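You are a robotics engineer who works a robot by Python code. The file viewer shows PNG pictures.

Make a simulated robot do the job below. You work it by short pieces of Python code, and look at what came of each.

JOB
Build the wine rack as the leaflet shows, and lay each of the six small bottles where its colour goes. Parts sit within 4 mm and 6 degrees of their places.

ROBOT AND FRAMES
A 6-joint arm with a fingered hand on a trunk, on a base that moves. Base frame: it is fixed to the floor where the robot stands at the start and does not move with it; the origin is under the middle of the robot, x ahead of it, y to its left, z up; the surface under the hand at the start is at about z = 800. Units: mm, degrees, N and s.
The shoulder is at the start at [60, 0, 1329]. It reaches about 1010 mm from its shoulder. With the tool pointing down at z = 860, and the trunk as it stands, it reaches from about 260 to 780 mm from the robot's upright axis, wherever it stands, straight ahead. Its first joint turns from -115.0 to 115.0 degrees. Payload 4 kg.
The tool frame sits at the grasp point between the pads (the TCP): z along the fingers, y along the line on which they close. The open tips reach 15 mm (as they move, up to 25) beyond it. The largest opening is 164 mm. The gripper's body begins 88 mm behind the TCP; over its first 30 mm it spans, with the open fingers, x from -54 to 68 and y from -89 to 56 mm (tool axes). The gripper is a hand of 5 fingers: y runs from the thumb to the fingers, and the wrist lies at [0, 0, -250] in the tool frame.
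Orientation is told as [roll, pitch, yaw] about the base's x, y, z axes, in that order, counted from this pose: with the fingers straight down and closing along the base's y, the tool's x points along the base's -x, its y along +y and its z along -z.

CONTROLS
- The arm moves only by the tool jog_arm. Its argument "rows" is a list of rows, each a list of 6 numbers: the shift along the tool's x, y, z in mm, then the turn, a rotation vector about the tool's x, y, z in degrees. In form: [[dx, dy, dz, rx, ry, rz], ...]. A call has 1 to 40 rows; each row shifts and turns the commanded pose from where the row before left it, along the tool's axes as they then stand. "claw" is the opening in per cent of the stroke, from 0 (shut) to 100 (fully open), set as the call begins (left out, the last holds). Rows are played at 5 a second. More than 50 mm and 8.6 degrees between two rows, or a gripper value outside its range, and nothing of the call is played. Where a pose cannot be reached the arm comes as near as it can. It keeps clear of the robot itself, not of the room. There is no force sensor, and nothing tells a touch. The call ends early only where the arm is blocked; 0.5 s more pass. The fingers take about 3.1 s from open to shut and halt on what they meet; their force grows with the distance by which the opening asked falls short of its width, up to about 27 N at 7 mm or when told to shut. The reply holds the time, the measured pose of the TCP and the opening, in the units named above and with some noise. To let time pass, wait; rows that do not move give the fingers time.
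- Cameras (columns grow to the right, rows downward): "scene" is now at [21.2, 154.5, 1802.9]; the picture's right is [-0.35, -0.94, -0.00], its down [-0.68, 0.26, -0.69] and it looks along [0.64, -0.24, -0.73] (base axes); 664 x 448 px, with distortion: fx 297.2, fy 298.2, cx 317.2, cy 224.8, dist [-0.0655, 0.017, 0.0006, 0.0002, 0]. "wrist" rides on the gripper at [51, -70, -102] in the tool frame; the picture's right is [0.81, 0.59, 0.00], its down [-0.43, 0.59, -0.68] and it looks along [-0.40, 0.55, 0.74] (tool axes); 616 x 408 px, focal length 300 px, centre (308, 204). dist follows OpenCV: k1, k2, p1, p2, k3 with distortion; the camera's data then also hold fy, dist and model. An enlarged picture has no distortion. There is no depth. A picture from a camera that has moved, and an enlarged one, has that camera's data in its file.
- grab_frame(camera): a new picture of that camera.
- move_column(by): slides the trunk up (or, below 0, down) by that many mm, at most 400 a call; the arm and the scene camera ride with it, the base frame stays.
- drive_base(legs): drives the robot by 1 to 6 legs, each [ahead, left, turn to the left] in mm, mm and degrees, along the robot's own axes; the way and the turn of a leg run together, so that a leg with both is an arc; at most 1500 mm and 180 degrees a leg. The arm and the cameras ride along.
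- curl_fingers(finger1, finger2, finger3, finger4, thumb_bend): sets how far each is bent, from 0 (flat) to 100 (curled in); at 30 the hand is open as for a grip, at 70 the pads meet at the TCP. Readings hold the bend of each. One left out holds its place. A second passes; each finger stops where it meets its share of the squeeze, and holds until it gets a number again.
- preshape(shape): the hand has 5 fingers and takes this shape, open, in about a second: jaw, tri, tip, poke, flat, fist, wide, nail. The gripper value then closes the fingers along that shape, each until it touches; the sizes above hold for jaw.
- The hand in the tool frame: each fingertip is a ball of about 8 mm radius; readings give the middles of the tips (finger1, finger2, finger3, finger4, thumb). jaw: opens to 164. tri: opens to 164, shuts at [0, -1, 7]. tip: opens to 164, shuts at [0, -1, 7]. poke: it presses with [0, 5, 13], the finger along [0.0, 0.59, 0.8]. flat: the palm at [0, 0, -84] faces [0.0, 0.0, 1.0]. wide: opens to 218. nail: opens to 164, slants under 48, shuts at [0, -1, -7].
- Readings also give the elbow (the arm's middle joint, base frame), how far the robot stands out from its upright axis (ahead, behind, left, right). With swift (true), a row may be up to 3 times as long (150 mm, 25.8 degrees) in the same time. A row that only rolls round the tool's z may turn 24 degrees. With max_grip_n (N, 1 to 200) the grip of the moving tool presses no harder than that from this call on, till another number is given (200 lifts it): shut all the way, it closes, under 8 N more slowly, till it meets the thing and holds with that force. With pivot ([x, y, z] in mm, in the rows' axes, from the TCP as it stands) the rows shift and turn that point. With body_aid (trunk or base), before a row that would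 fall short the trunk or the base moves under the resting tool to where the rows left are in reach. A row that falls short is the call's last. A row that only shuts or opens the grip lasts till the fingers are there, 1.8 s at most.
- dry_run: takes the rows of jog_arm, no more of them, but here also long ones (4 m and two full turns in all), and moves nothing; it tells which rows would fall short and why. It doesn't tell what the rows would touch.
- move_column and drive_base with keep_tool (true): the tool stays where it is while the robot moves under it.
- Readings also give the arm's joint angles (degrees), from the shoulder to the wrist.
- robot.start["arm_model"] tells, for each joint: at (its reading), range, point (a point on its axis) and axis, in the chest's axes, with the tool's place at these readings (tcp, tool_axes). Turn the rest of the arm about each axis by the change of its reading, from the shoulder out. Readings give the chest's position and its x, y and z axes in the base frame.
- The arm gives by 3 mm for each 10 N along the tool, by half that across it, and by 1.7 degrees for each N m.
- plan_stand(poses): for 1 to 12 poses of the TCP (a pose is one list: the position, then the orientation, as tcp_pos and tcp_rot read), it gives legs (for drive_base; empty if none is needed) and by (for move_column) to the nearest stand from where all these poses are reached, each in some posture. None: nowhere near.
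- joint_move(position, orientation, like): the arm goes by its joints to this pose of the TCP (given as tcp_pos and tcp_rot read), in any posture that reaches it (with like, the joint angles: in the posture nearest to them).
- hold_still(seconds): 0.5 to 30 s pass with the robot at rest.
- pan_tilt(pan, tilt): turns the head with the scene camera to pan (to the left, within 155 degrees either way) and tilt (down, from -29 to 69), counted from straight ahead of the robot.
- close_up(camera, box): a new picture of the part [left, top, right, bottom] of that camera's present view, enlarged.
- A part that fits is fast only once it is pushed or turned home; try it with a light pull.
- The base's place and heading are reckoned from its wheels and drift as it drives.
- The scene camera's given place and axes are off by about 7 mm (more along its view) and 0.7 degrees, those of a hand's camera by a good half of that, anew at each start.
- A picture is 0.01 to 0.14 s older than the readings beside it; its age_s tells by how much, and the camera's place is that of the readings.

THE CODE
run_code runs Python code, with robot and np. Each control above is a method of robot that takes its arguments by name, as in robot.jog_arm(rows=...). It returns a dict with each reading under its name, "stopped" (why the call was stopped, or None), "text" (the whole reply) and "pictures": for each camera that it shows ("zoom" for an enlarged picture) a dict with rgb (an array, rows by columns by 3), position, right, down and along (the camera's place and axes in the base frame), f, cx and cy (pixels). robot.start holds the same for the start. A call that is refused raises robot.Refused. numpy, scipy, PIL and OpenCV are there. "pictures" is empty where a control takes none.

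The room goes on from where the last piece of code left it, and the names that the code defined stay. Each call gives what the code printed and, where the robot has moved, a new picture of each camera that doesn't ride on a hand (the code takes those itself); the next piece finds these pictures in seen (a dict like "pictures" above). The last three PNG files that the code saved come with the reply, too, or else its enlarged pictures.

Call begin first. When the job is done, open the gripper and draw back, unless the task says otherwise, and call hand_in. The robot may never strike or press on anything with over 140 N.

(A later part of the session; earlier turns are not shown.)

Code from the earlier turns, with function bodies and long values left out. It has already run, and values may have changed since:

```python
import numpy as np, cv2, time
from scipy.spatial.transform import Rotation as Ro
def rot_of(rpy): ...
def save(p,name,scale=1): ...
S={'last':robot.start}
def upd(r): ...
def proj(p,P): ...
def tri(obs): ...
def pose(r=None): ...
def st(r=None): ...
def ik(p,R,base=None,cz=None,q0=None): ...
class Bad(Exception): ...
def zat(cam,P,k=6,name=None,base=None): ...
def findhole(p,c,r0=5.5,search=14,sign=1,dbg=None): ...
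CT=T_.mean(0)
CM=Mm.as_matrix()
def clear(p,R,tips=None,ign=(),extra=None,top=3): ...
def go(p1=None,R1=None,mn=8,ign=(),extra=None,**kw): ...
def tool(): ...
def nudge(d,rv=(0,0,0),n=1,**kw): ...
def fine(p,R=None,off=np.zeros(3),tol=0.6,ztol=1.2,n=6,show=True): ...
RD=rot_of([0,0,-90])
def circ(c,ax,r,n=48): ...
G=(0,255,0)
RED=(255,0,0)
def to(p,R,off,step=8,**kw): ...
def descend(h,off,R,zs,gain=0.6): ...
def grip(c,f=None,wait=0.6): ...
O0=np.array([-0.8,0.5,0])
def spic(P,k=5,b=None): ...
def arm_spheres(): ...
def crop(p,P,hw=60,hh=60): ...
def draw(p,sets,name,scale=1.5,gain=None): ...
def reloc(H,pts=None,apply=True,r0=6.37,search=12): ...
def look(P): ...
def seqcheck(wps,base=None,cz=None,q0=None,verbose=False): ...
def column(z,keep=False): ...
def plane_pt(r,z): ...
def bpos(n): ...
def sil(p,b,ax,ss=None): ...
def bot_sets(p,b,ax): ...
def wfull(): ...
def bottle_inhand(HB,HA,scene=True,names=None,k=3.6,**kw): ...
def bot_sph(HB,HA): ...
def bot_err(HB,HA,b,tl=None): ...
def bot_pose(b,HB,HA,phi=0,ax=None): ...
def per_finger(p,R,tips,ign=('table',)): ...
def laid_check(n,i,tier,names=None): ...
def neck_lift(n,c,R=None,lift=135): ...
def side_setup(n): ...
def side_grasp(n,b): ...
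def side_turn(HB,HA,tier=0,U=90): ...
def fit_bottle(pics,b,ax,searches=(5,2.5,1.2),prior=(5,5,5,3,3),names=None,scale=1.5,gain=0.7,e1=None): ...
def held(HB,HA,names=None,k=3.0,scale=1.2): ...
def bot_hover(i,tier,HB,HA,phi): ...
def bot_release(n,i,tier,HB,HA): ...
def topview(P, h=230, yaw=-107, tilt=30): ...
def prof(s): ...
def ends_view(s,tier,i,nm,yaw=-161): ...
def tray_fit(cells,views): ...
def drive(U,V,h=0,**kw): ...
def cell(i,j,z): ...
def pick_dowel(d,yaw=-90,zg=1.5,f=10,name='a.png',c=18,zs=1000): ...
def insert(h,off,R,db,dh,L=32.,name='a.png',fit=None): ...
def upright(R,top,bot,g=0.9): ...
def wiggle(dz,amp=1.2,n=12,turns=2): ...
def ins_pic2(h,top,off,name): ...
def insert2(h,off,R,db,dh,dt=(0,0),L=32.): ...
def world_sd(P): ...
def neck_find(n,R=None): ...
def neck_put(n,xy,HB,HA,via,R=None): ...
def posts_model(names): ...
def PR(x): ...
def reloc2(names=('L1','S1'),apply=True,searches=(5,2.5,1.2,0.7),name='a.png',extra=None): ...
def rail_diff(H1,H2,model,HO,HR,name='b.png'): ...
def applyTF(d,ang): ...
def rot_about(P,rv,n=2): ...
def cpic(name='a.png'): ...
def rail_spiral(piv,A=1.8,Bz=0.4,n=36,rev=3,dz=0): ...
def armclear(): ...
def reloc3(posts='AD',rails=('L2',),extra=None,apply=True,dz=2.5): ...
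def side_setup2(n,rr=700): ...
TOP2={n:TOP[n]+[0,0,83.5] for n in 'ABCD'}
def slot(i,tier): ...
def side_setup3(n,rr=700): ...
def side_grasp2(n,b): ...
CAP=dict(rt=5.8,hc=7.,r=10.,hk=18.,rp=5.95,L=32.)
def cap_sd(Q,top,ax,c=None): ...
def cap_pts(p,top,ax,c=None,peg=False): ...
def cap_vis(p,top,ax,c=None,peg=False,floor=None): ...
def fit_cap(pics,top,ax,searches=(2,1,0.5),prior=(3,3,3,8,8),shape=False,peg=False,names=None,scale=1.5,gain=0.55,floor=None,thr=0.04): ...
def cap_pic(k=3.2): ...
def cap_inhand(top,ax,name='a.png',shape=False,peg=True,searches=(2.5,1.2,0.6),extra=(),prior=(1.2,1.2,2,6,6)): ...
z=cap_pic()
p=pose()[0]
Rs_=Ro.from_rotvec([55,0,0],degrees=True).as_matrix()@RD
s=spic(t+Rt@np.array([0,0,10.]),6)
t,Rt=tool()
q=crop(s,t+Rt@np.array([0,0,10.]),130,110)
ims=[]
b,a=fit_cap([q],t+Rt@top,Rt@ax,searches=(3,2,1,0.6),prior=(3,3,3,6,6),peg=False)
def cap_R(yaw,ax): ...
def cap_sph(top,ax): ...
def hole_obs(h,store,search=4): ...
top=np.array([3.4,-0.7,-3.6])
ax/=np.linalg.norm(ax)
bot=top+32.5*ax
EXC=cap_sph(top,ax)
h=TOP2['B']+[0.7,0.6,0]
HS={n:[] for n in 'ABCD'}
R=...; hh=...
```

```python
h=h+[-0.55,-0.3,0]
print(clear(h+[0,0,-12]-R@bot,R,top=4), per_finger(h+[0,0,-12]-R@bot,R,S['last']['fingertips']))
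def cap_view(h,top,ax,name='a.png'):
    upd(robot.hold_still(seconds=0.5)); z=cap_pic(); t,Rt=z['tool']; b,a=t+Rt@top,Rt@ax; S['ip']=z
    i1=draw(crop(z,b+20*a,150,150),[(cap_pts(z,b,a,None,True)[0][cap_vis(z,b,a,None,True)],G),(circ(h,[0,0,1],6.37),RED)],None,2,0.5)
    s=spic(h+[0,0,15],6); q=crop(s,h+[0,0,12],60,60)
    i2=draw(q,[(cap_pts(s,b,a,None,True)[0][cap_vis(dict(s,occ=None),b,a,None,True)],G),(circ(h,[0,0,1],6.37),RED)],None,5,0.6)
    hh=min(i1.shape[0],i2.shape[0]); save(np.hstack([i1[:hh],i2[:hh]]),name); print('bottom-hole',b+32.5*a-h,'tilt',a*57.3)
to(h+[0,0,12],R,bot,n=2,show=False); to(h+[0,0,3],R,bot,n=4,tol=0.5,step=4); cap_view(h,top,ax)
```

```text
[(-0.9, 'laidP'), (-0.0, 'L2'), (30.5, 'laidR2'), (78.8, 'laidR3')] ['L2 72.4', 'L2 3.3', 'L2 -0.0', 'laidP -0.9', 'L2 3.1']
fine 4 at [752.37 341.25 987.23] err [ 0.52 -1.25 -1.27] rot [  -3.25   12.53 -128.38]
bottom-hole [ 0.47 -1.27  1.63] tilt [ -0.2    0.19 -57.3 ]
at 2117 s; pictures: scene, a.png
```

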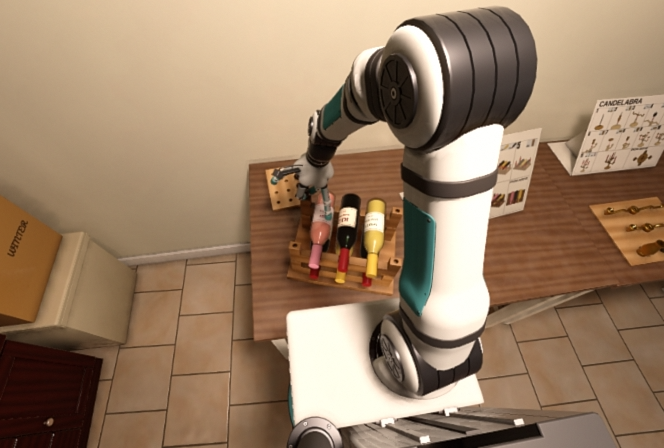

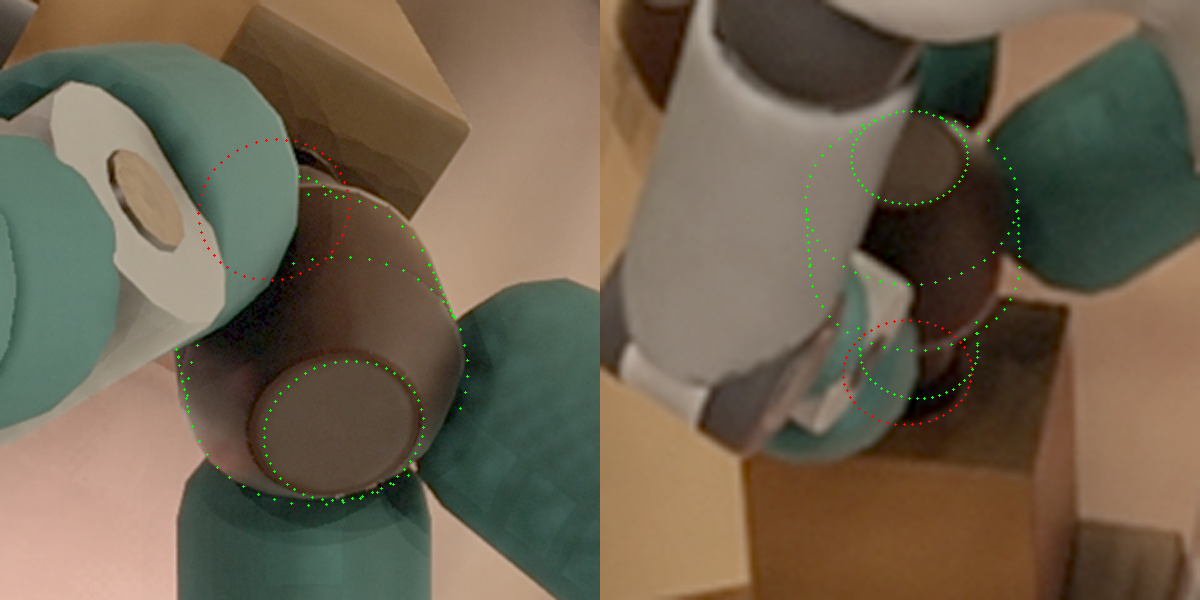

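```python
nudge([0,0,12],n=2); upd(robot.hold_still(seconds=0.5))
top2,ax2=cap_inhand(top,ax,peg=True,name='a.png',prior=(0.8,0.8,0.6,6,6),searches=(2,1,0.6))
def yaw_table(h,ax,bot,depth=12,yaws=range(-170,-9,20)):
    for yaw in yaws:
        R=cap_R(yaw,ax); p=h+[0,0,-depth]-R@bot; q,m=ik(p,R); print(yaw,per_finger(p,R,S['last']['fingertips']),clear(p,R,ign=('L2','S2'),top=1),round(m))
yaw_table(h,ax2,top2+32.5*ax2)
```

```text
cap fit d [-1.09 -0.44 -0.7   1.71  2.2 ] n [118] inl 0.77
  in tool top [ 3.23 -1.86 -4.3 ] ax [-9.74  3.59 56.35]
-170 ['L2 68.1', 'L2 2.9', 'L2 -0.4', 'laidP 18.3', 'L2 1.6'] [(18.3, 'laidP')] 26
-150 ['L2 68.3', 'L2 3.8', 'L2 -0.4', 'laidP -0.3', 'L2 1.6'] [(-0.3, 'laidP')] 27
-130 ['L2 70.7', 'L2 4.0', 'L2 -0.5', 'laidP 2.3', 'L2 2.0'] [(2.3, 'laidP')] 30
-110 ['L2 69.4', 'L2 3.3', 'L2 -0.2', 'laidP 12.0', 'L2 2.2'] [(12.0, 'laidP')] 33
-90 ['L2 67.9', 'L2 2.5', 'L2 0.9', 'laidR2 14.6', 'L2 1.9'] [(14.6, 'laidR2')] 36
-70 ['L2 68.7', 'L2 2.5', 'L2 1.4', 'laidP 12.3', 'L2 1.6'] [(12.3, 'laidP')] 33
-50 ['S2 61.0', 'L2 2.7', 'L2 0.9', 'laidP 12.4', 'L2 1.6'] [(12.4, 'laidP')] 30
-30 ['laidP 45.8', 'L2 2.6', 'L2 -0.2', 'laidP 32.2', 'L2 1.6'] [(27.0, 'laidP')] 28
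-10 ['laidP 31.3', 'L2 2.4', 'L2 -0.5', 'laidP 48.7', 'L2 1.6'] [(27.2, 'laidP')] 26
at 2118 s; pictures: scene, a.png
```

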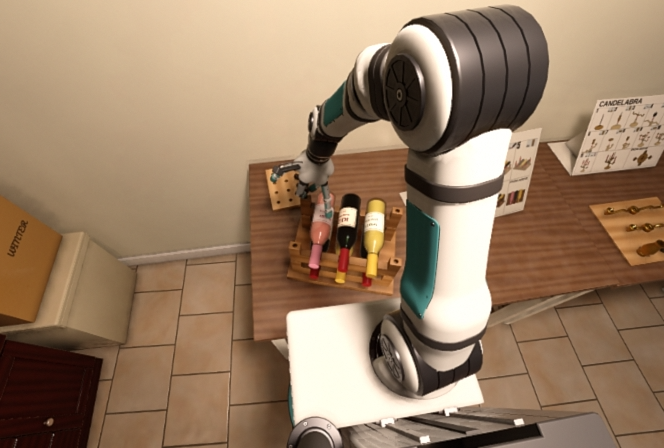

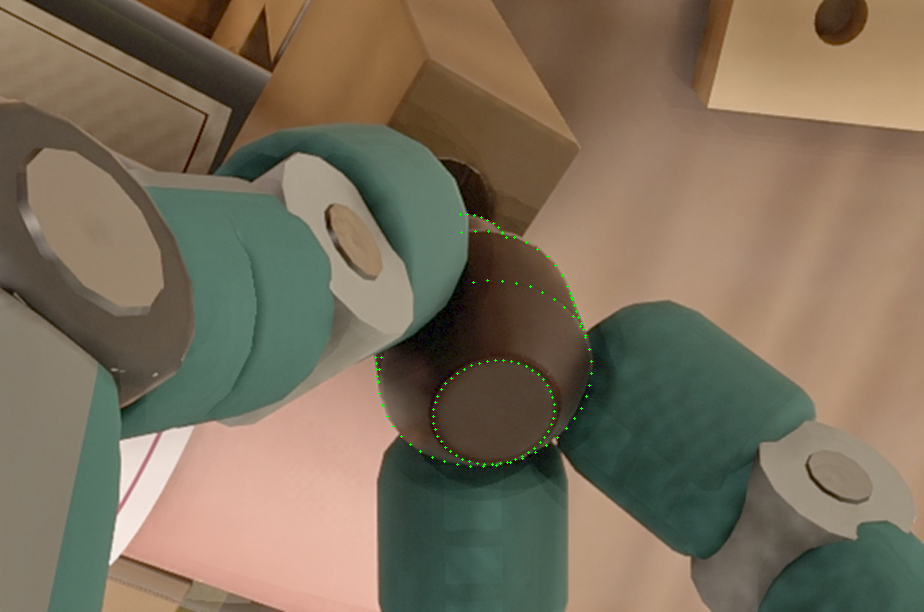

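```python
def cap_refit(top,ax,name=None):
    upd(robot.hold_still(seconds=0.5)); t2,a2=cap_inhand(top,ax,peg=True,name=name,prior=(0.8,0.8,0.6,6,6),searches=(2,1,0.6))
    # slide along the viewing ray so that the axis passes between the finger tips
    ft=np.array(S['last']['fingertips'])[[1,2,4]]; A=2*(ft[1:,:2]-ft[0,:2]); cc=np.linalg.solve(A,(ft[1:,:2]**2).sum(1)-(ft[0,:2]**2).sum()); zc=ft[:,2].mean()
    v=t2+9*a2-CT; v/=np.linalg.norm(v); at=lambda tt:(tt+a2*(zc-tt[2])/a2[2])[:2]; g=at(t2+v)-at(t2); k=g@(cc-at(t2))/(g@g); k=float(np.clip(k*0.5,-1,1)); print('  centre',cc,'axis',at(t2),'slide',round(k,2))
    return t2+k*v,a2
top,ax=cap_refit(top2,ax2); bot=top+32.5*ax; R=cap_R(-90,ax); EXC=cap_sph(top,ax)
go(h+[0,0,22]-R@bot,R,extra=EXC,astep=5,show=False,mn=5); hh=hole_obs(h,[],3)
to(h+[0,0,4],R,bot,n=2,tol=0.7,step=5,show=False); top,ax=cap_refit(top,ax); bot=top+32.5*ax; R=cap_R(-90,ax)
fine(h+[0,0,1.5],R,bot,n=5,tol=0.5,ztol=0.8); cap_view(h,top,ax,'a.png')
```

```text
cap fit d [ 0.07 -0.2  -0.34 -0.24 -0.12] n [116] inl 0.79
  in tool top [ 3.49 -1.95 -4.59] ax [-10.     3.65  56.3 ]
  centre [1.12 0.07] axis [ 1.54 -1.24] slide 1.0
  hole [ 0.67 -0.57  0.  ] 6.55 0.57
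cap fit d [ 0.2  -0.14 -0.66  0.66 -1.02] n [109] inl 0.83
  in tool top [ 3.38 -1.28 -4.46] ax [-9.36  2.63 56.47]
  centre [0.43 0.7 ] axis [ 1.52 -0.75] slide 1.0
fine 3 at [752.1  342.56 987.07] err [0.25 0.06 0.07] rot [ -2.8    9.49 -90.11]
bottom-hole [ 0.19 -0.04  1.51] tilt [ -0.12   0.1  -57.3 ]
at 2126 s; pictures: scene, a.png
```

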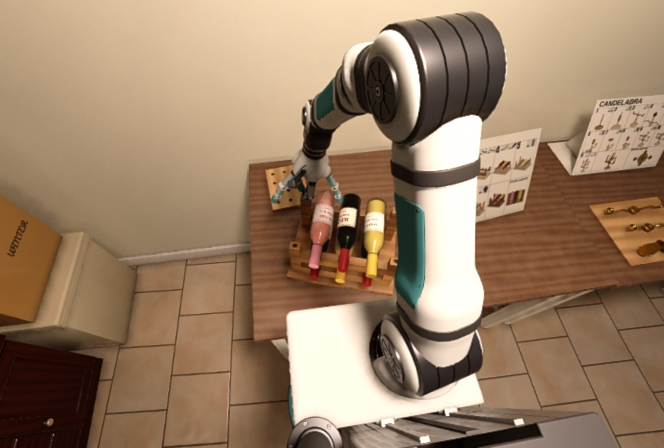

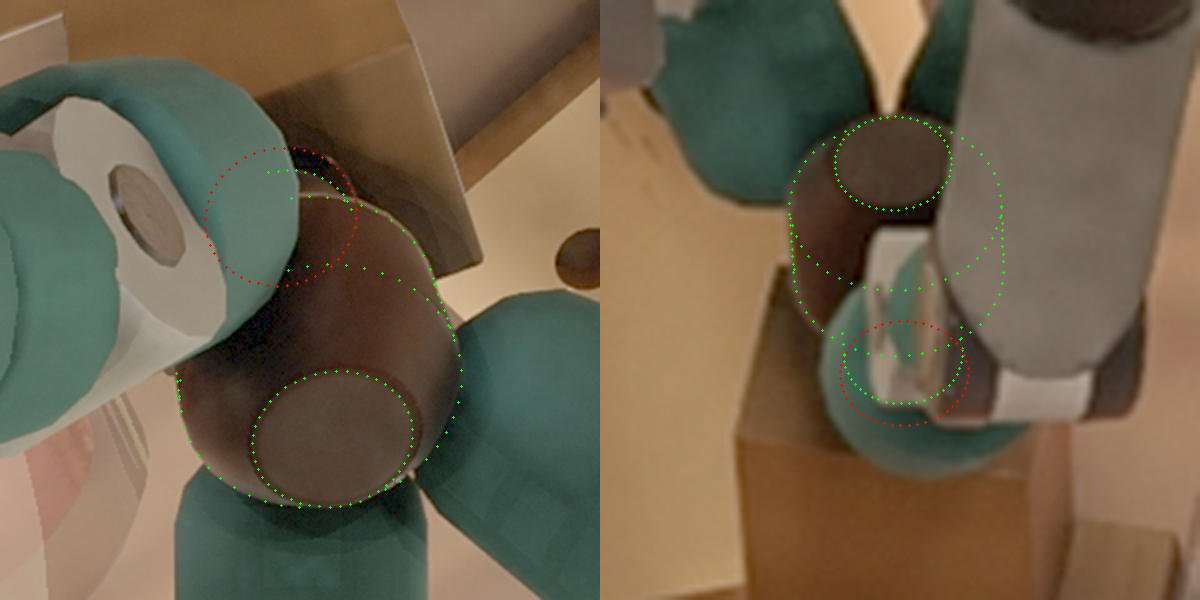

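```python
def cap_shift(top,ax):
    t2,a2=cap_inhand(top,ax,peg=False,name=None,prior=(0.8,0.8,0.6,6,6),searches=(2.5,1.2,0.6)); z=S['ip']; t,Rt=z['tool']
    d=(proj(z,t+Rt@(t2+9*a2))-proj(z,t+Rt@(top+9*ax)))[0]*135/z['f']; print('  shift in picture (mm)',d,'turn',np.degrees(np.arccos(min(1,a2@ax)))); return d,t2,a2
wiggle(-5.0); d,_,_=cap_shift(top,ax); cap_view(h,top,ax,'a.png')
```

```text
cap fit d [-1.11 -0.27 -1.05  0.15  0.47] n [105] inl 0.82
  in tool top [ 3.46 -1.92 -4.61] ax [-9.2   3.1  56.47]
  shift in picture (mm) [-0.24 -0.29] turn 0.49275613065631674
bottom-hole [ 0.93 -0.63 -3.92] tilt [ -0.16   0.11 -57.3 ]
at 2130 s; pictures: scene, a.png
```

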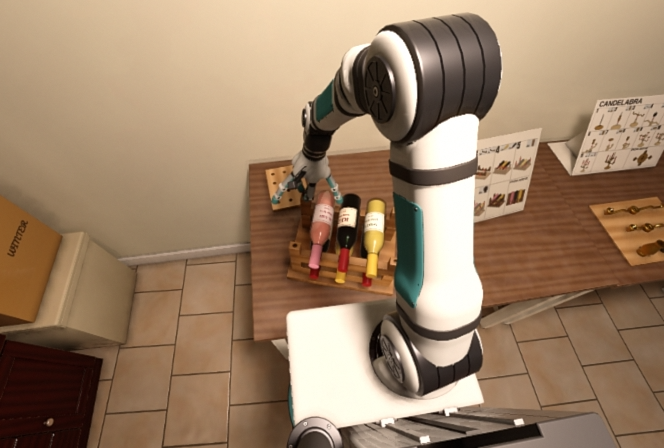

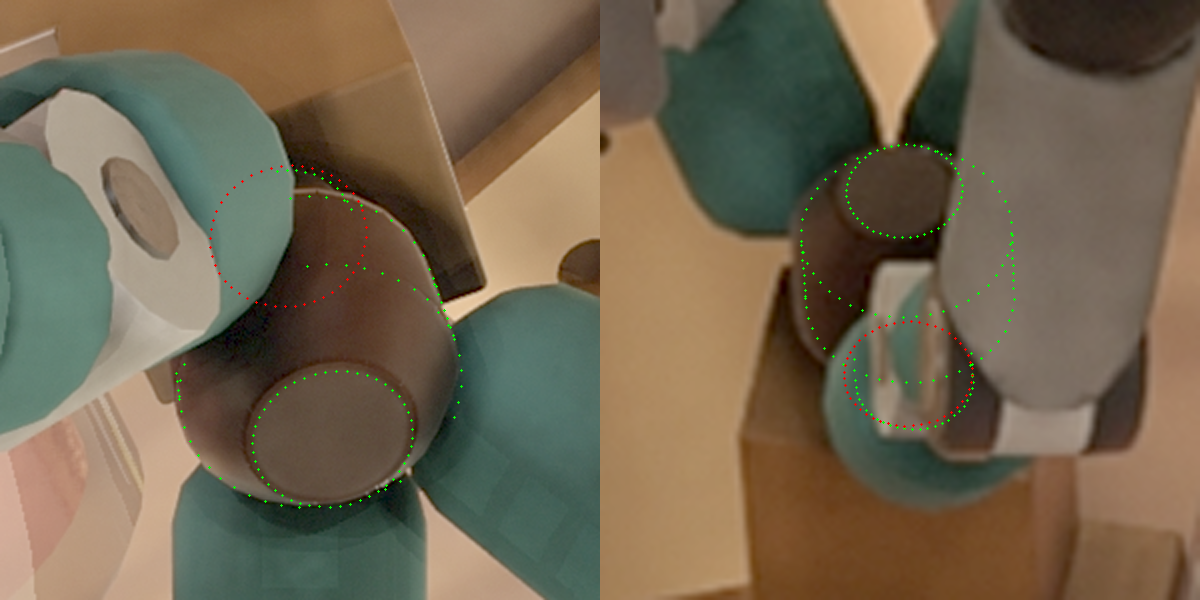

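```python
descend(h,bot,None,[-8,-11.5],0.4); d,_,_=cap_shift(top,ax)
if np.abs(d).max()>1.5: raise Bad('shifted')
grip(22,None,0.8); p,Rr=pose(); nudge(-Rr[:,2]*8+[0,0,8],n=4); nudge([0,0,22],n=3); upd(robot.hold_still(seconds=0.5))
def cap_seated(h,name='a.png'):
    b0=h+[0,0,17.3]; w=zat('wrist',h+[0,0,8],4); w['occ']=arm_spheres(); s=spic(h+[0,0,8],6); q=crop(s,h+[0,0,8],60,60)
    b,a=fit_cap([w,q],b0,[0,0,-1.],searches=(3,1.5,0.8,0.5),prior=(2,2,4,5,5)); print('top-hole',b-h,'axis',a*57.3)
    ims=[draw(crop(p,h+[0,0,8],k,k),[(cap_pts(p,b,a)[0][cap_vis(p,b,a)],G)],None,300/k,0.55) for p,k in ((w,150),(q,60))]; hh=min(i.shape[0] for i in ims); save(np.hstack([i[:hh] for i in ims]),name); return b,a
cap_seated(h);
```

```text
dz -8 bottom-hole [-0.14 -0.02 -8.79] w 16.0
  dz -11.5 bottom-hole [ 0.64  0.83 -9.99] w 16.1
cap fit d [-0.97 -0.27 -0.95  0.07  1.13] n [110] inl 0.75
  in tool top [ 3.45 -1.77 -4.52] ax [-9.29  3.76 56.42]
  shift in picture (mm) [-0.12 -0.18] turn 1.128832517541887
cap fit d [-0.77 -0.95 -2.23 -1.06 -0.23] n [99, 59] inl 0.73
top-hole [-0.77  0.95 19.53] axis [ -0.23  -1.06 -57.29]
at 2136 s; pictures: scene, a.png
```

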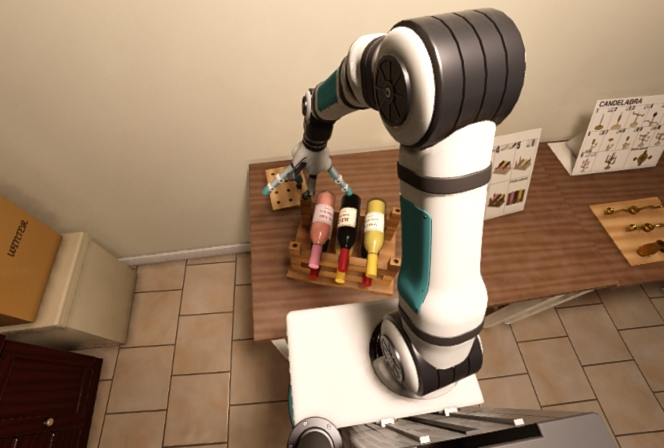

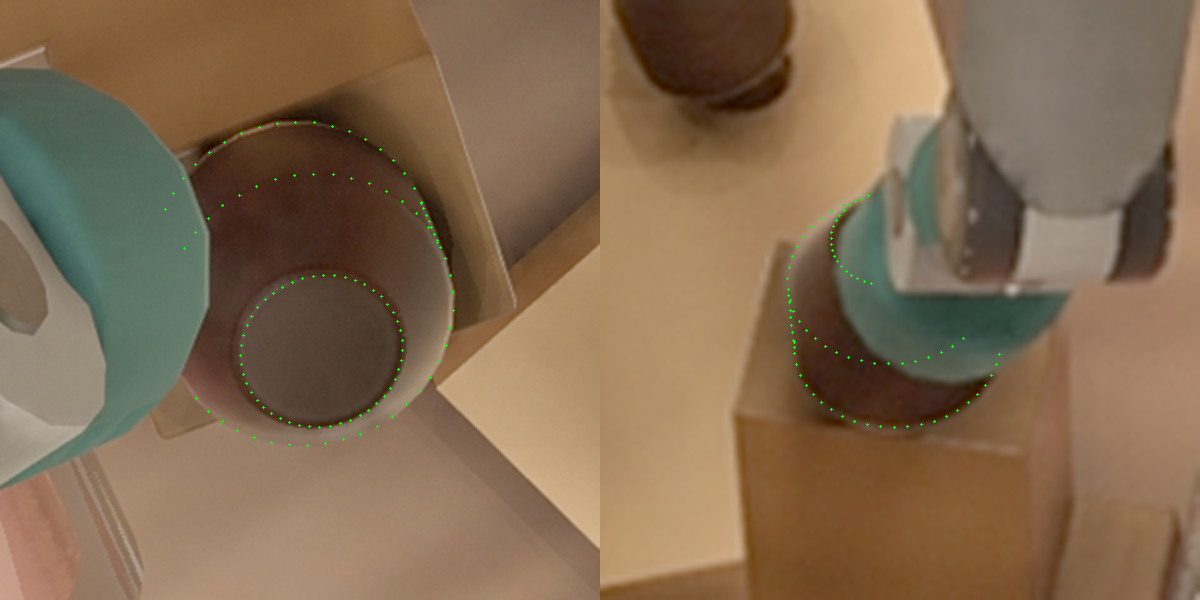

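```python
def cap_press(h,ht=19.5,yaw=-107,over=5):
    R=rot_of([0,0,yaw]); go(h+[0,0,ht+40],R,show=False,astep=5); grip(0,200,0.6); print(S['last']['fingertips'])
    to(h+[0,0,ht+19],R,O0,tol=0.6,n=4,show=False)
    for k in range(3):
        nudge([0,0,-(5+over)/3],n=2); t,_=tool(); print('  z',round(t[2]-h[2],1),np.array(S['last']['fingertips'])[[1,2,4]].tolist())
    upd(robot.hold_still(seconds=0.5)); z=cap_pic(); draw(z,[],'b.png',1.2,0.55)
    nudge([0,0,20],n=4); grip(24,None,0.5); nudge([0,0,15],n=2)
cap_press(h+[-0.4,0.5,0]); go(pose()[0]+[25,-25,25],None,show=False); upd(robot.hold_still(seconds=0.5)); cap_seated(h);
```

```text
[[98.8, -32.2, 0.1], [4.6, 2.5, 10.3], [-5.6, 4.3, 8.4], [-99.8, -33.4, 0.1], [0.0, -3.9, 6.4]]
  z 35.9 [[4.6, 2.5, 10.3], [-5.6, 4.3, 8.4], [0.0, -3.9, 6.4]]
  z 34.2 [[4.6, 2.5, 10.3], [-5.6, 4.3, 8.4], [0.0, -3.9, 6.4]]
  z 33.8 [[4.6, 2.5, 10.3], [-5.4, 3.7, 6.5], [0.0, -3.9, 6.4]]
cap fit d [ 1.11 -0.4   1.    0.48  0.72] n [123, 114] inl 0.64
top-hole [ 1.11  0.4  16.3 ] axis [  0.72   0.48 -57.29]
at 2152 s; pictures: scene, b.png, a.png
```

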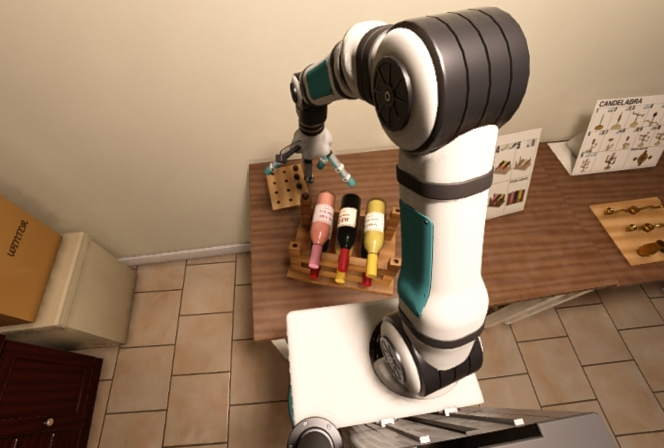

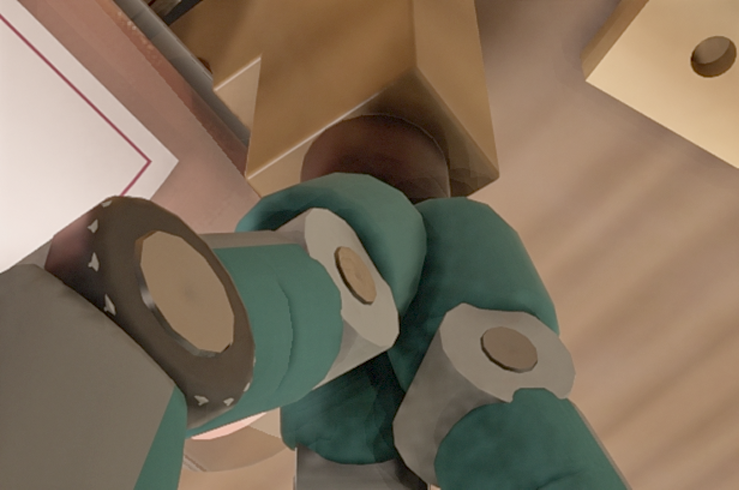

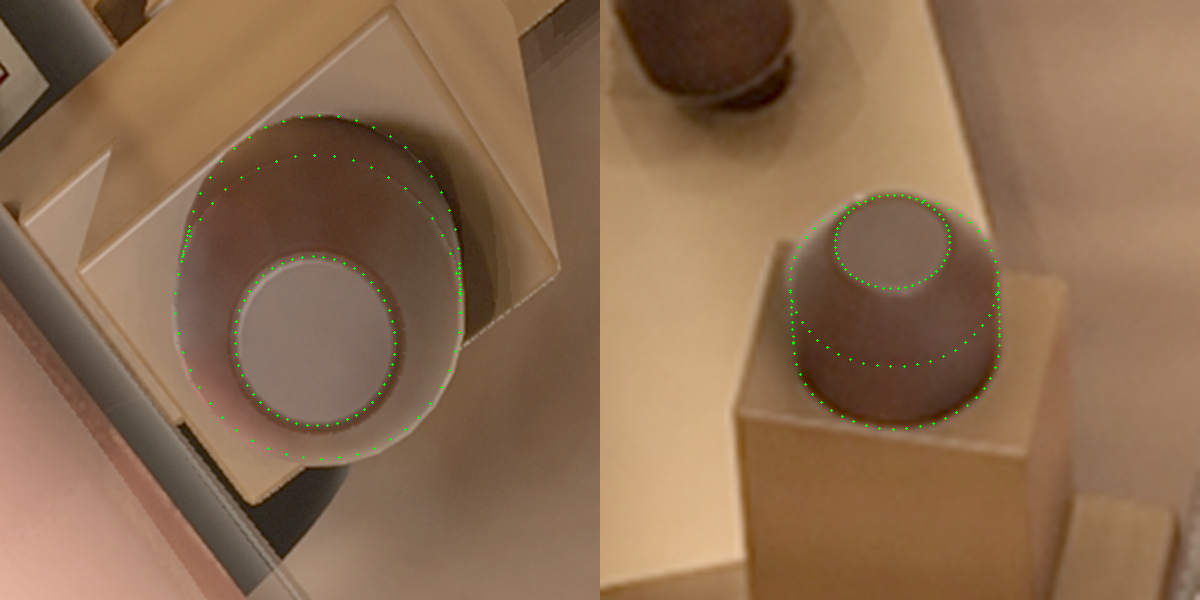

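```python
CAPS={'B':h.copy()}
_ws2=world_sd
def world_sd(P):
    o=_ws2(P)
    for n,hh in CAPS.items(): o['cap'+n]=np.hypot(np.hypot(P[:,0]-hh[0],P[:,1]-hh[1]),np.maximum(np.abs(P[:,2]-hh[2]-5)-3,0))-10.5
    return o
def pick_cap(i,off=(-1,-0.5,0),ax0=(-0.17,0.04,1)):
    d=cell(i,2,837.4)+np.array(off); grip(24,200,0.5); p=pose()[0]
    go([p[0],p[1],max(p[2],1070)],None,show=False); go([880,380,1070],RD,show=False,astep=6); go(d+[0,0,110],RD,show=False); go(d+[0,0,32],RD,mn=5,show=False)
    to(d+[0,0,15],RD,O0,tol=0.8,n=3,show=False); z=zat('wrist',d-[0,0,8],3); draw(z,[(circ(cell(i,j,815.7)+[-1,0,0],[0,0,1],6.6),RED) for j in (1,2)],'c.png',1,0.55)
    to(d+[0,0,-3],RD,O0,step=5,tol=0.7,ztol=0.8,n=4)
    r=grip(0,10,1.2); t,Rt=tool(); print(r['grip_width'],r['fingertips'],t)
    if not 13<r['grip_width']<20: raise Bad('grip')
    nudge([0,0,20],n=8); nudge([0,0,30],n=3); p=pose()[0]; go([p[0],p[1],970],show=False); upd(robot.hold_still(seconds=0.5))
    ax=np.array(ax0,float); ax/=np.linalg.norm(ax); top=np.array([1,0,6.5])-10*ax
    top,ax=cap_inhand(top,ax,peg=False,name=None,prior=(1.5,1.5,1.0,10,10),searches=(3,2,1.2,0.6)); return cap_refit(top,ax,'a.png')
top,ax=pick_cap(1); bot=top+32.5*ax
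h=TOP2['C']+[-0.5,1.0,0]; yaw_table(h,ax,bot)
```

```text
fine 1 at [919.4  350.31 833.94] err [ 0.27 -0.21 -0.46] rot [ -0.18  -0.16 -90.05]
15.9 [[97.5, -31.9, 1.9], [9.0, 13.3, 8.0], [-9.1, 12.3, 7.4], [-96.1, -30.2, 2.9], [0.3, -16.5, 6.1]] [918.95 351.07 833.74]
cap fit d [-1.97  0.11 -2.4   2.39  2.6 ] n [109] inl 0.85
  in tool top [ 2.97 -2.46 -5.66] ax [-7.21  4.87 56.64]
cap fit d [-0.13 -0.05 -0.18 -0.09  0.37] n [120] inl 0.82
  in tool top [ 3.05 -2.61 -5.82] ax [-7.3   5.23 56.59]
  centre [ 0.68 -0.44] axis [ 1.37 -1.4 ] slide 1.0
-170 ['laidW1 38.4', 'L2 -0.6', 'L2 -2.6', 'S2 41.2', 'L2 2.5'] [(27.8, 'laidW1')] 16
-150 ['laidW1 37.2', 'L2 0.2', 'L2 -2.6', 'S2 62.2', 'L2 2.6'] [(30.2, 'laidW1')] 18
-130 ['laidR2 37.6', 'L2 0.3', 'L2 -2.6', 'L2 67.7', 'L2 3.4'] [(33.1, 'laidW1')] 21
-110 ['laidR2 38.8', 'L2 -0.5', 'L2 -2.5', 'L2 68.4', 'L2 3.7'] [(29.1, 'laidW1')] 23
-90 ['laidW1 34.1', 'L2 -0.9', 'L2 -1.4', 'L2 70.3', 'L2 3.2'] [(25.9, 'laidW1')] 25
-70 ['laidW1 29.1', 'L2 -0.9', 'L2 -0.8', 'L2 67.6', 'L2 2.5'] [(23.9, 'laidW1')] 26
-50 ['laidW1 36.5', 'L2 -0.6', 'L2 -1.4', 'leaflet 44.2', 'L2 2.5'] [(23.2, 'laidW1')] 27
-30 ['S2 48.7', 'L2 -0.8', 'L2 -2.5', 'leaflet 32.2', 'L2 2.5'] [(23.7, 'laidW1')] 26
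-10 ['S2 61.3', 'L2 -0.9', 'L2 -2.6', 'leaflet 57.1', 'L2 2.5'] [(23.2, 'laidW1')] 25
at 2169 s; pictures: scene, c.png, a.png
```

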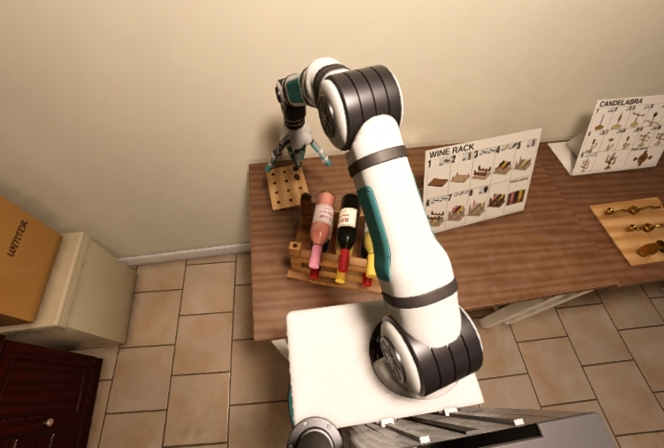

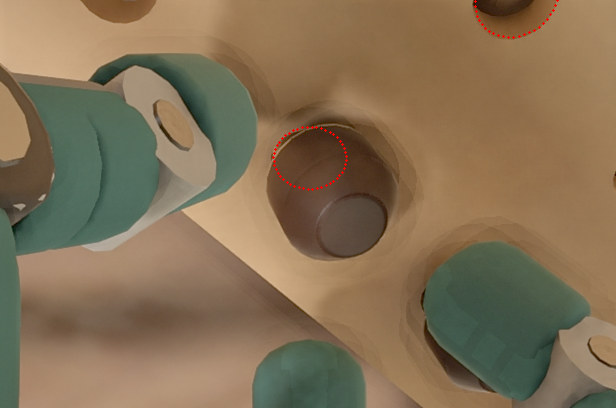

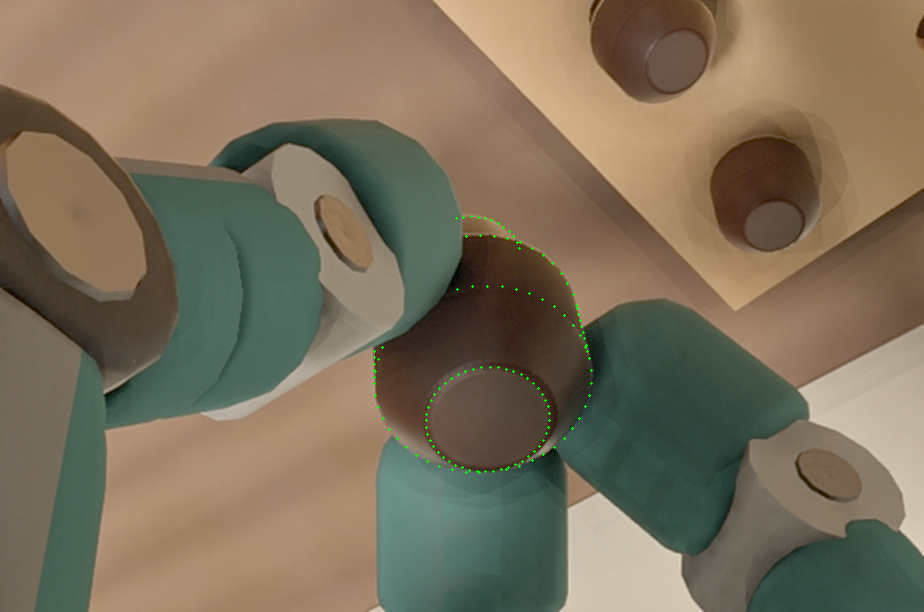

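```python
def cap_approach(h,top,ax,yaw):
    bot=top+32.5*ax; R=cap_R(yaw,ax); EXC=cap_sph(top,ax); p=pose()[0]
    go([p[0],p[1],1090],None,extra=EXC,show=False); go(h+[0,0,75]-R@bot,R,extra=EXC,astep=5,show=False); look(h+[20,0,0])
    cs=[]
    for off in ([0,0,60],[0,0,40]):
        sh=-(R@CM[:,0])*12; sh[2]=0
        go(h+off+sh-R@bot,R,extra=EXC,show=False); hh=hole_obs(h,[],4)
        if hh['q']>0.55 and abs(hh['r']-6.37)<0.3: cs.append(hh['c'])
    if cs: h=np.mean(cs,axis=0)
    print('h',h)
    to(h+[0,0,14],R,bot,n=1,step=8,show=False); to(h+[0,0,4.5],R,bot,n=2,tol=0.7,step=5,show=False); top,ax=cap_refit(top,ax); bot=top+32.5*ax; R=cap_R(yaw,ax)
    fine(h+[0,0,1.8],R,bot,n=5,tol=0.5,ztol=0.8); cap_view(h,top,ax,'a.png'); return h,top,ax
h,top,ax=cap_approach(h,top,ax,-80); bot=top+32.5*ax
```

```text
hole [ 0.62 -0.12  0.  ] 6.45 0.95
  hole [-1.18  0.01  0.  ] 6.37 0.8
h [671.62  84.75 985.5 ]
cap fit d [-0.35 -0.04 -1.03  0.63 -0.6 ] n [121] inl 0.74
  in tool top [ 2.91 -2.52 -6.02] ax [-6.58  4.76 56.72]
  centre [ 0.7  -0.71] axis [ 1.36 -1.4 ] slide 0.89
fine 4 at [671.47  84.66 986.5 ] err [-0.15 -0.08 -0.8 ] rot [ -4.71   6.68 -80.24]
bottom-hole [-0.15 -0.09  1.  ] tilt [  0.06   0.09 -57.3 ]
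at 2184 s; pictures: scene, a.png
```

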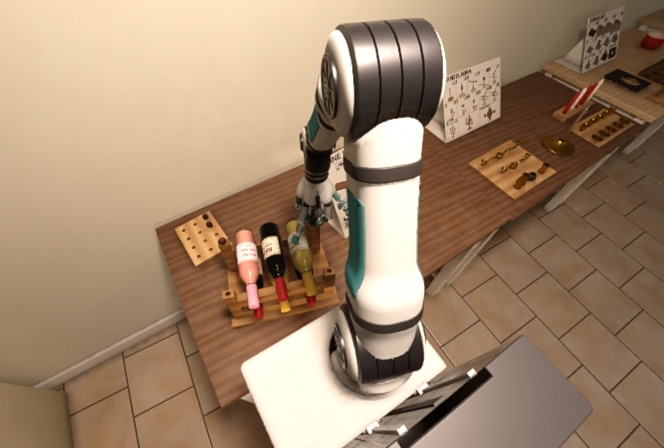

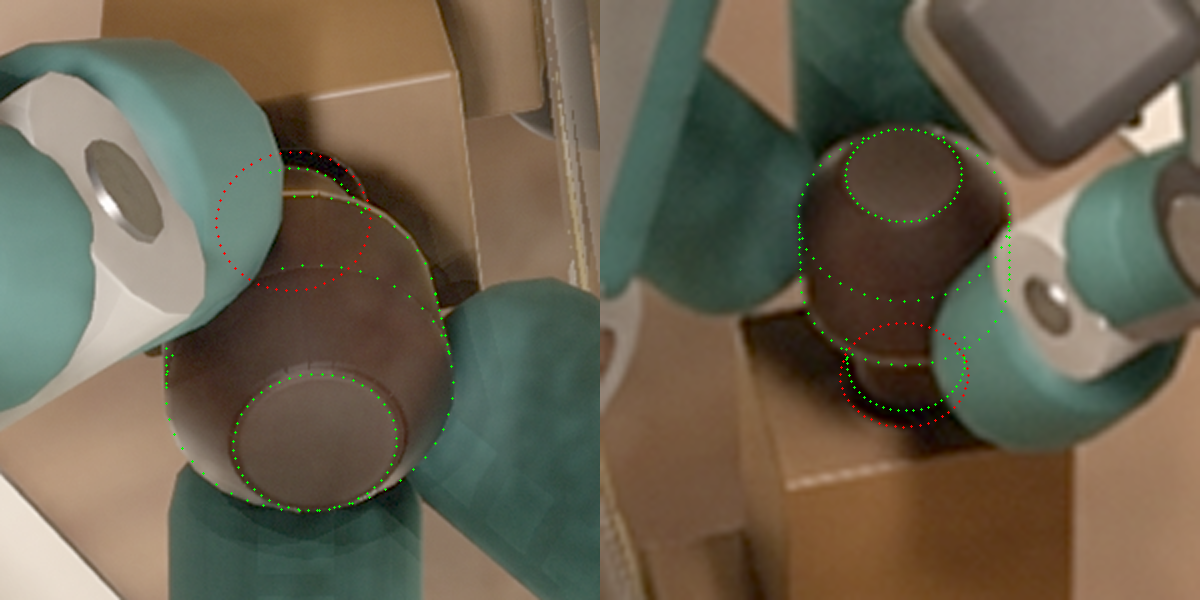

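```python
def cap_insert(n,h,top,ax,dep=10):
    bot=top+32.5*ax; wiggle(-5.0); d,_,_=cap_shift(top,ax); cap_view(h,top,ax,'c.png'); t,Rt=tool(); dz=(t+Rt@bot-h)[2]
    if d[1]>0.9 or abs(d[0])>1.2 or dz>-2.3: raise Bad('caught? %s %s'%(d,dz))
    descend(h,bot,None,[-7.5,-dep],0.4); d,_,_=cap_shift(top,ax); t,Rt=tool(); dz=(t+Rt@bot-h)[2]
    if np.abs(d).max()>1.5 or dz>-7: cap_view(h,top,ax,'c.png'); raise Bad('shifted')
    grip(22,None,0.8); p,Rr=pose(); nudge(-Rr[:,2]*8+[0,0,8],n=4); nudge([0,0,22],n=3)
    cap_press(h,ht=18.5); CAPS[n]=h.copy(); go(pose()[0]+[25,-25,25],None,show=False); upd(robot.hold_still(seconds=0.5)); cap_seated(h)
nudge([-0.3,0.5,0]); cap_insert('C',h,top,ax)
```

```text
cap fit d [-0.67 -0.44 -1.69 -1.46 -0.21] n [107] inl 0.79
  in tool top [ 3.33 -2.79 -6.89] ax [-7.97  4.29 56.58]
  shift in picture (mm) [-0.02  0.26] turn 1.4699314691402732
bottom-hole [ 0.24  0.5  -3.97] tilt [  0.02   0.08 -57.3 ]
  dz -7.5 bottom-hole [ 0.01  0.68 -7.47] w 16.8
  dz -10 bottom-hole [  0.2    0.43 -10.21] w 16.8
cap fit d [-0.71 -0.35 -1.75 -0.99 -0.46] n [103] inl 0.76
  in tool top [ 3.25 -2.85 -6.96] ax [-7.47  4.13 56.66]
  shift in picture (mm) [-0.08  0.24] turn 1.0911120360589512
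[[100.2, -33.3, -1.1], [6.0, 4.7, 7.7], [-5.3, 3.7, 10.0], [-101.5, -32.8, -0.5], [-0.2, -3.1, 5.1]]
  z 34.8 [[6.0, 4.7, 7.7], [-5.3, 3.7, 10.0], [-0.2, -3.1, 5.1]]
  z 34.3 [[6.0, 4.7, 7.7], [-5.3, 3.7, 10.0], [-0.2, -3.1, 5.1]]
  z 34.1 [[6.0, 4.7, 7.7], [-5.3, 3.7, 10.0], [-0.2, -3.1, 5.1]]
cap fit d [ 0.64  0.66  1.42 -1.63 -0.13] n [110, 111] inl 0.62
top-hole [ 0.64 -0.66 15.88] axis [ -0.13  -1.63 -57.28]
at 2207 s; pictures: scene, c.png, b.png, a.png
```

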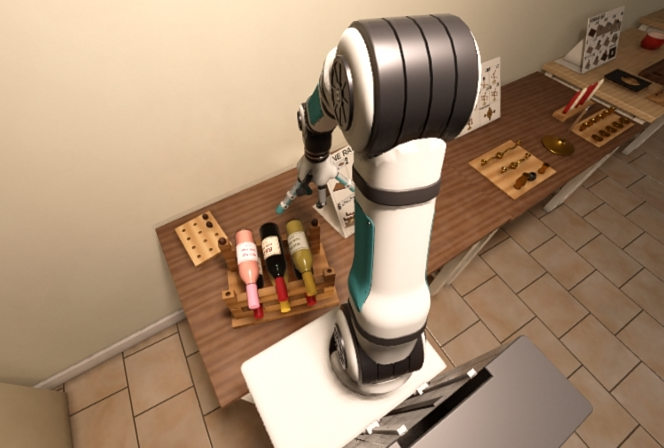

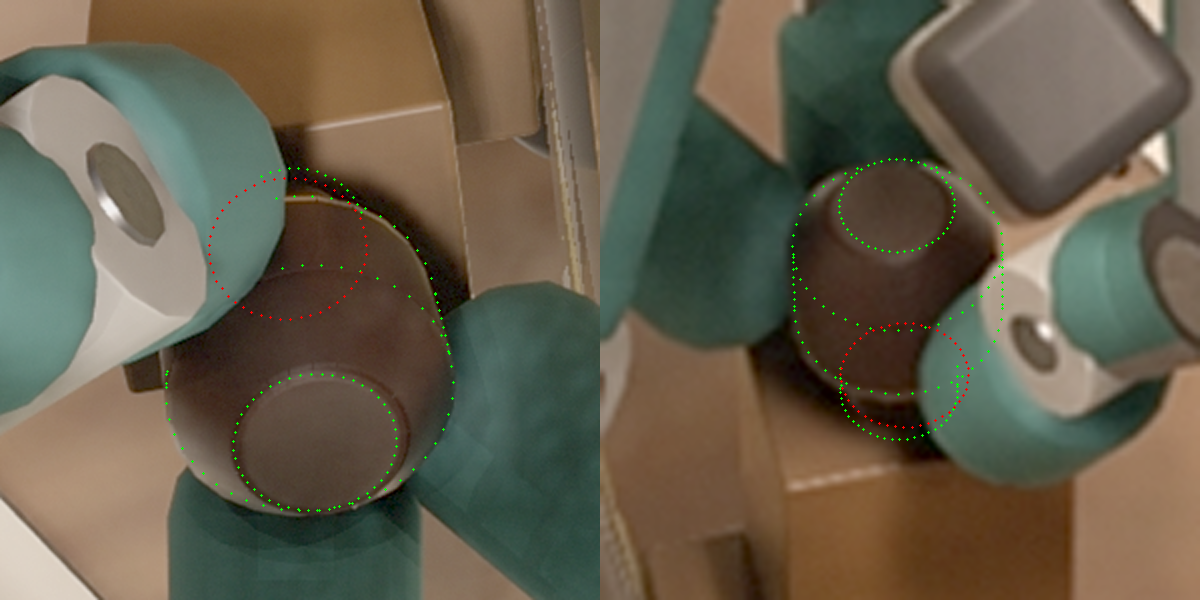

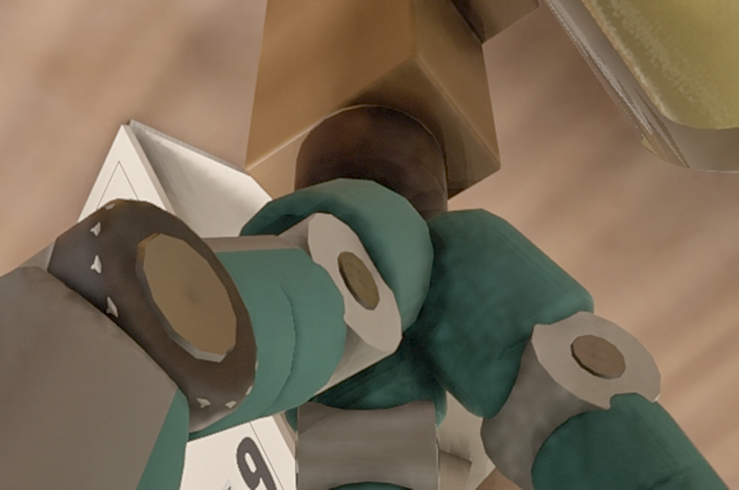

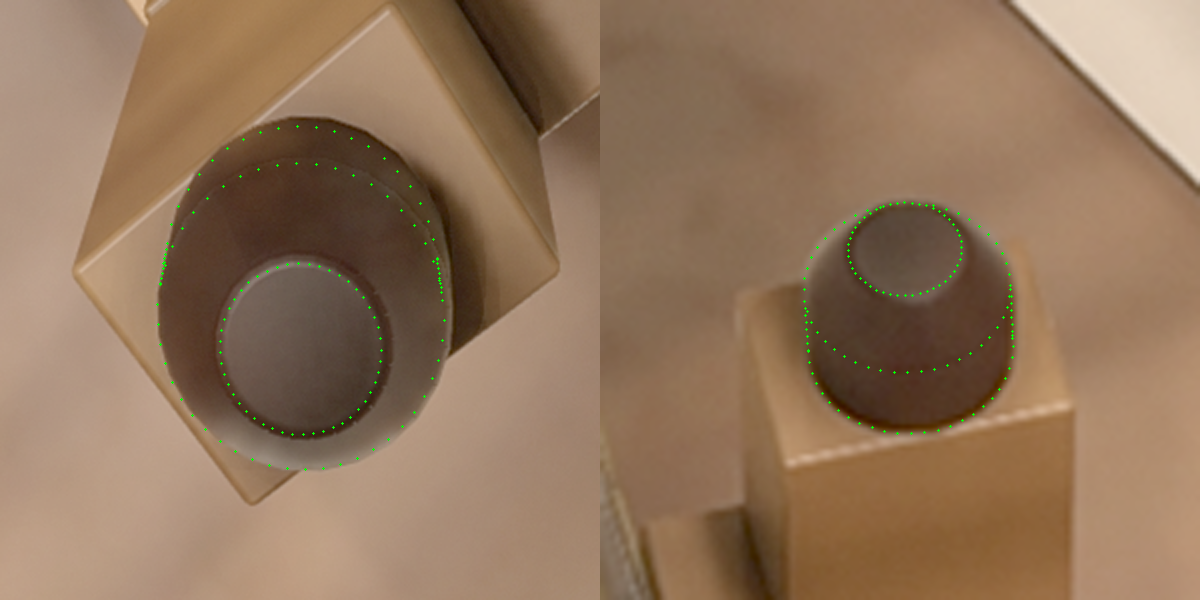

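```python
look([760,300,950]); top,ax=pick_cap(2); bot=top+32.5*ax
h=TOP2['A']+[0.25,-0.75,0]; yaw_table(h,ax,bot); print([ (y,ik(h+[0,0,75]-cap_R(y,ax)@bot,cap_R(y,ax))) for y in (-90,-60)])
```

```text
fine 1 at [964.04 355.26 834.95] err [0.54 0.25 0.55] rot [ -0.25  -0.07 -90.21]
16.4 [[92.9, -29.0, 3.9], [9.4, 13.6, 6.1], [-8.8, 11.4, 6.4], [-88.9, -29.1, 4.4], [-1.0, -14.9, 5.9]] [962.98 355.89 834.11]
cap fit d [-0.89 -0.47 -1.54  1.15  2.12] n [103] inl 0.79
  in tool top [ 3.39 -1.34 -4.75] ax [-8.45  4.38 56.5 ]
cap fit d [-0.14 -0.02 -0.16  0.04  0.41] n [113] inl 0.8
  in tool top [ 3.44 -1.5  -4.9 ] ax [-8.41  4.79 56.48]
  centre [0.06 0.86] axis [ 1.81 -0.57] slide 1.0
-170 ['S2 68.3', 'S2 2.6', 'S2 -0.2', 'laidP 64.0', 'S2 3.3'] [(38.8, 'laidP')] 4
-150 ['S2 68.2', 'S2 3.3', 'S2 -0.1', 'laidP 45.9', 'S2 3.3'] [(38.6, 'laidP')] 5
-130 ['S2 70.2', 'S2 3.4', 'S2 -0.5', 'laidP 30.5', 'S2 3.7'] [(30.5, 'laidP')] 7
-110 ['S2 69.0', 'S2 2.7', 'S2 -0.2', 'laidP 28.9', 'S2 3.8'] [(28.9, 'laidP')] 10
-90 ['S2 67.5', 'S2 2.2', 'S2 1.2', 'S2 29.9', 'S2 3.5'] [(33.0, 'laidP')] 12
-70 ['S2 68.5', 'S2 2.2', 'S2 2.1', 'laidP 25.5', 'S2 3.3'] [(25.5, 'laidP')] 15
-50 ['S2 71.7', 'S2 2.2', 'S2 1.6', 'laidP 7.5', 'S2 3.3'] [(7.5, 'laidP')] 17
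-30 ['S2 73.6', 'S2 2.2', 'S2 0.1', 'laidP 2.7', 'S2 3.3'] [(2.7, 'laidP')] 19
-10 ['laidP 64.4', 'S2 2.2', 'S2 -0.5', 'laidP 17.6', 'S2 3.3'] [(17.6, 'laidP')] 20
[(-90, (array([-23.99,   1.79,   0.  , 132.64,  13.21,  47.33,  14.77]), np.float64(14.364920680923404))), (-60, (array([-25.15,   4.94,   0.  , 128.9 ,  10.14,  52.16, -11.59]), np.float64(18.09881350439639)))]
at 2227 s; pictures: scene, c.png, a.png
```

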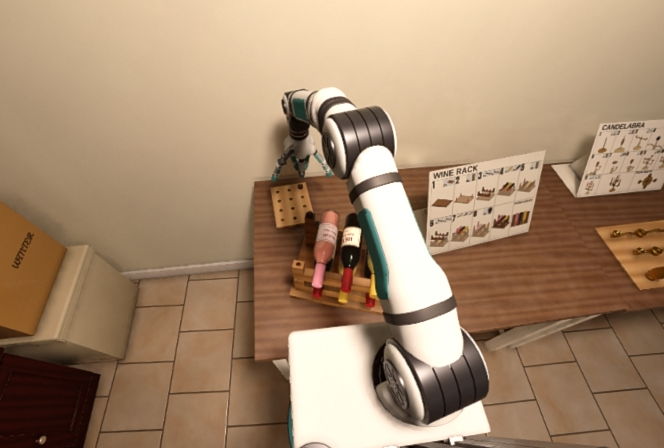

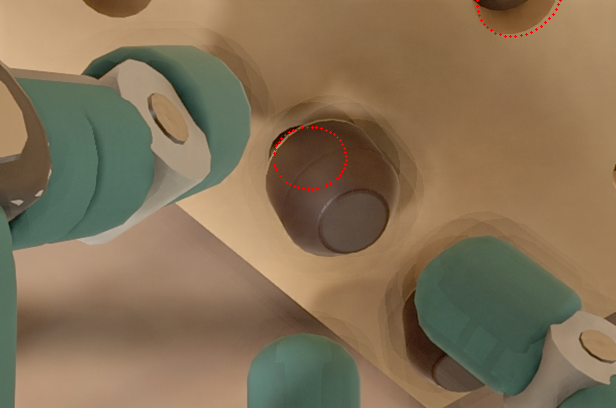

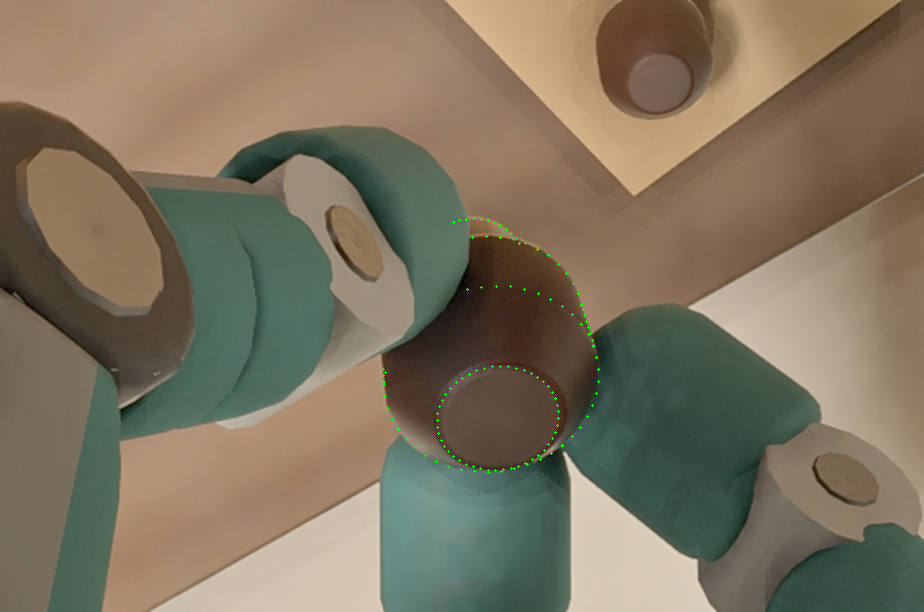

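```python
h,top,ax=cap_approach(h,top,ax,-78); bot=top+32.5*ax
```

```text
hole [-0.02 -0.68  0.  ] 6.36 0.89
  hole [-0.78 -0.61  0.  ] 6.28 1.0
h [597.95 388.   985.5 ]
cap fit d [-0.18 -0.15 -1.24  0.83 -2.64] n [119] inl 0.81
  in tool top [ 3.44 -1.23 -5.3 ] ax [-7.07  2.39 56.81]
  centre [ 2.01 -0.37] axis [ 2.05 -0.76] slide 0.32
fine 5 at [597.06 388.53 988.28] err [-0.89  0.53  0.98] rot [ -2.76   7.28 -78.  ]
bottom-hole [-0.94  0.51  2.78] tilt [ -0.38   0.12 -57.3 ]
at 2241 s; pictures: scene, a.png
```

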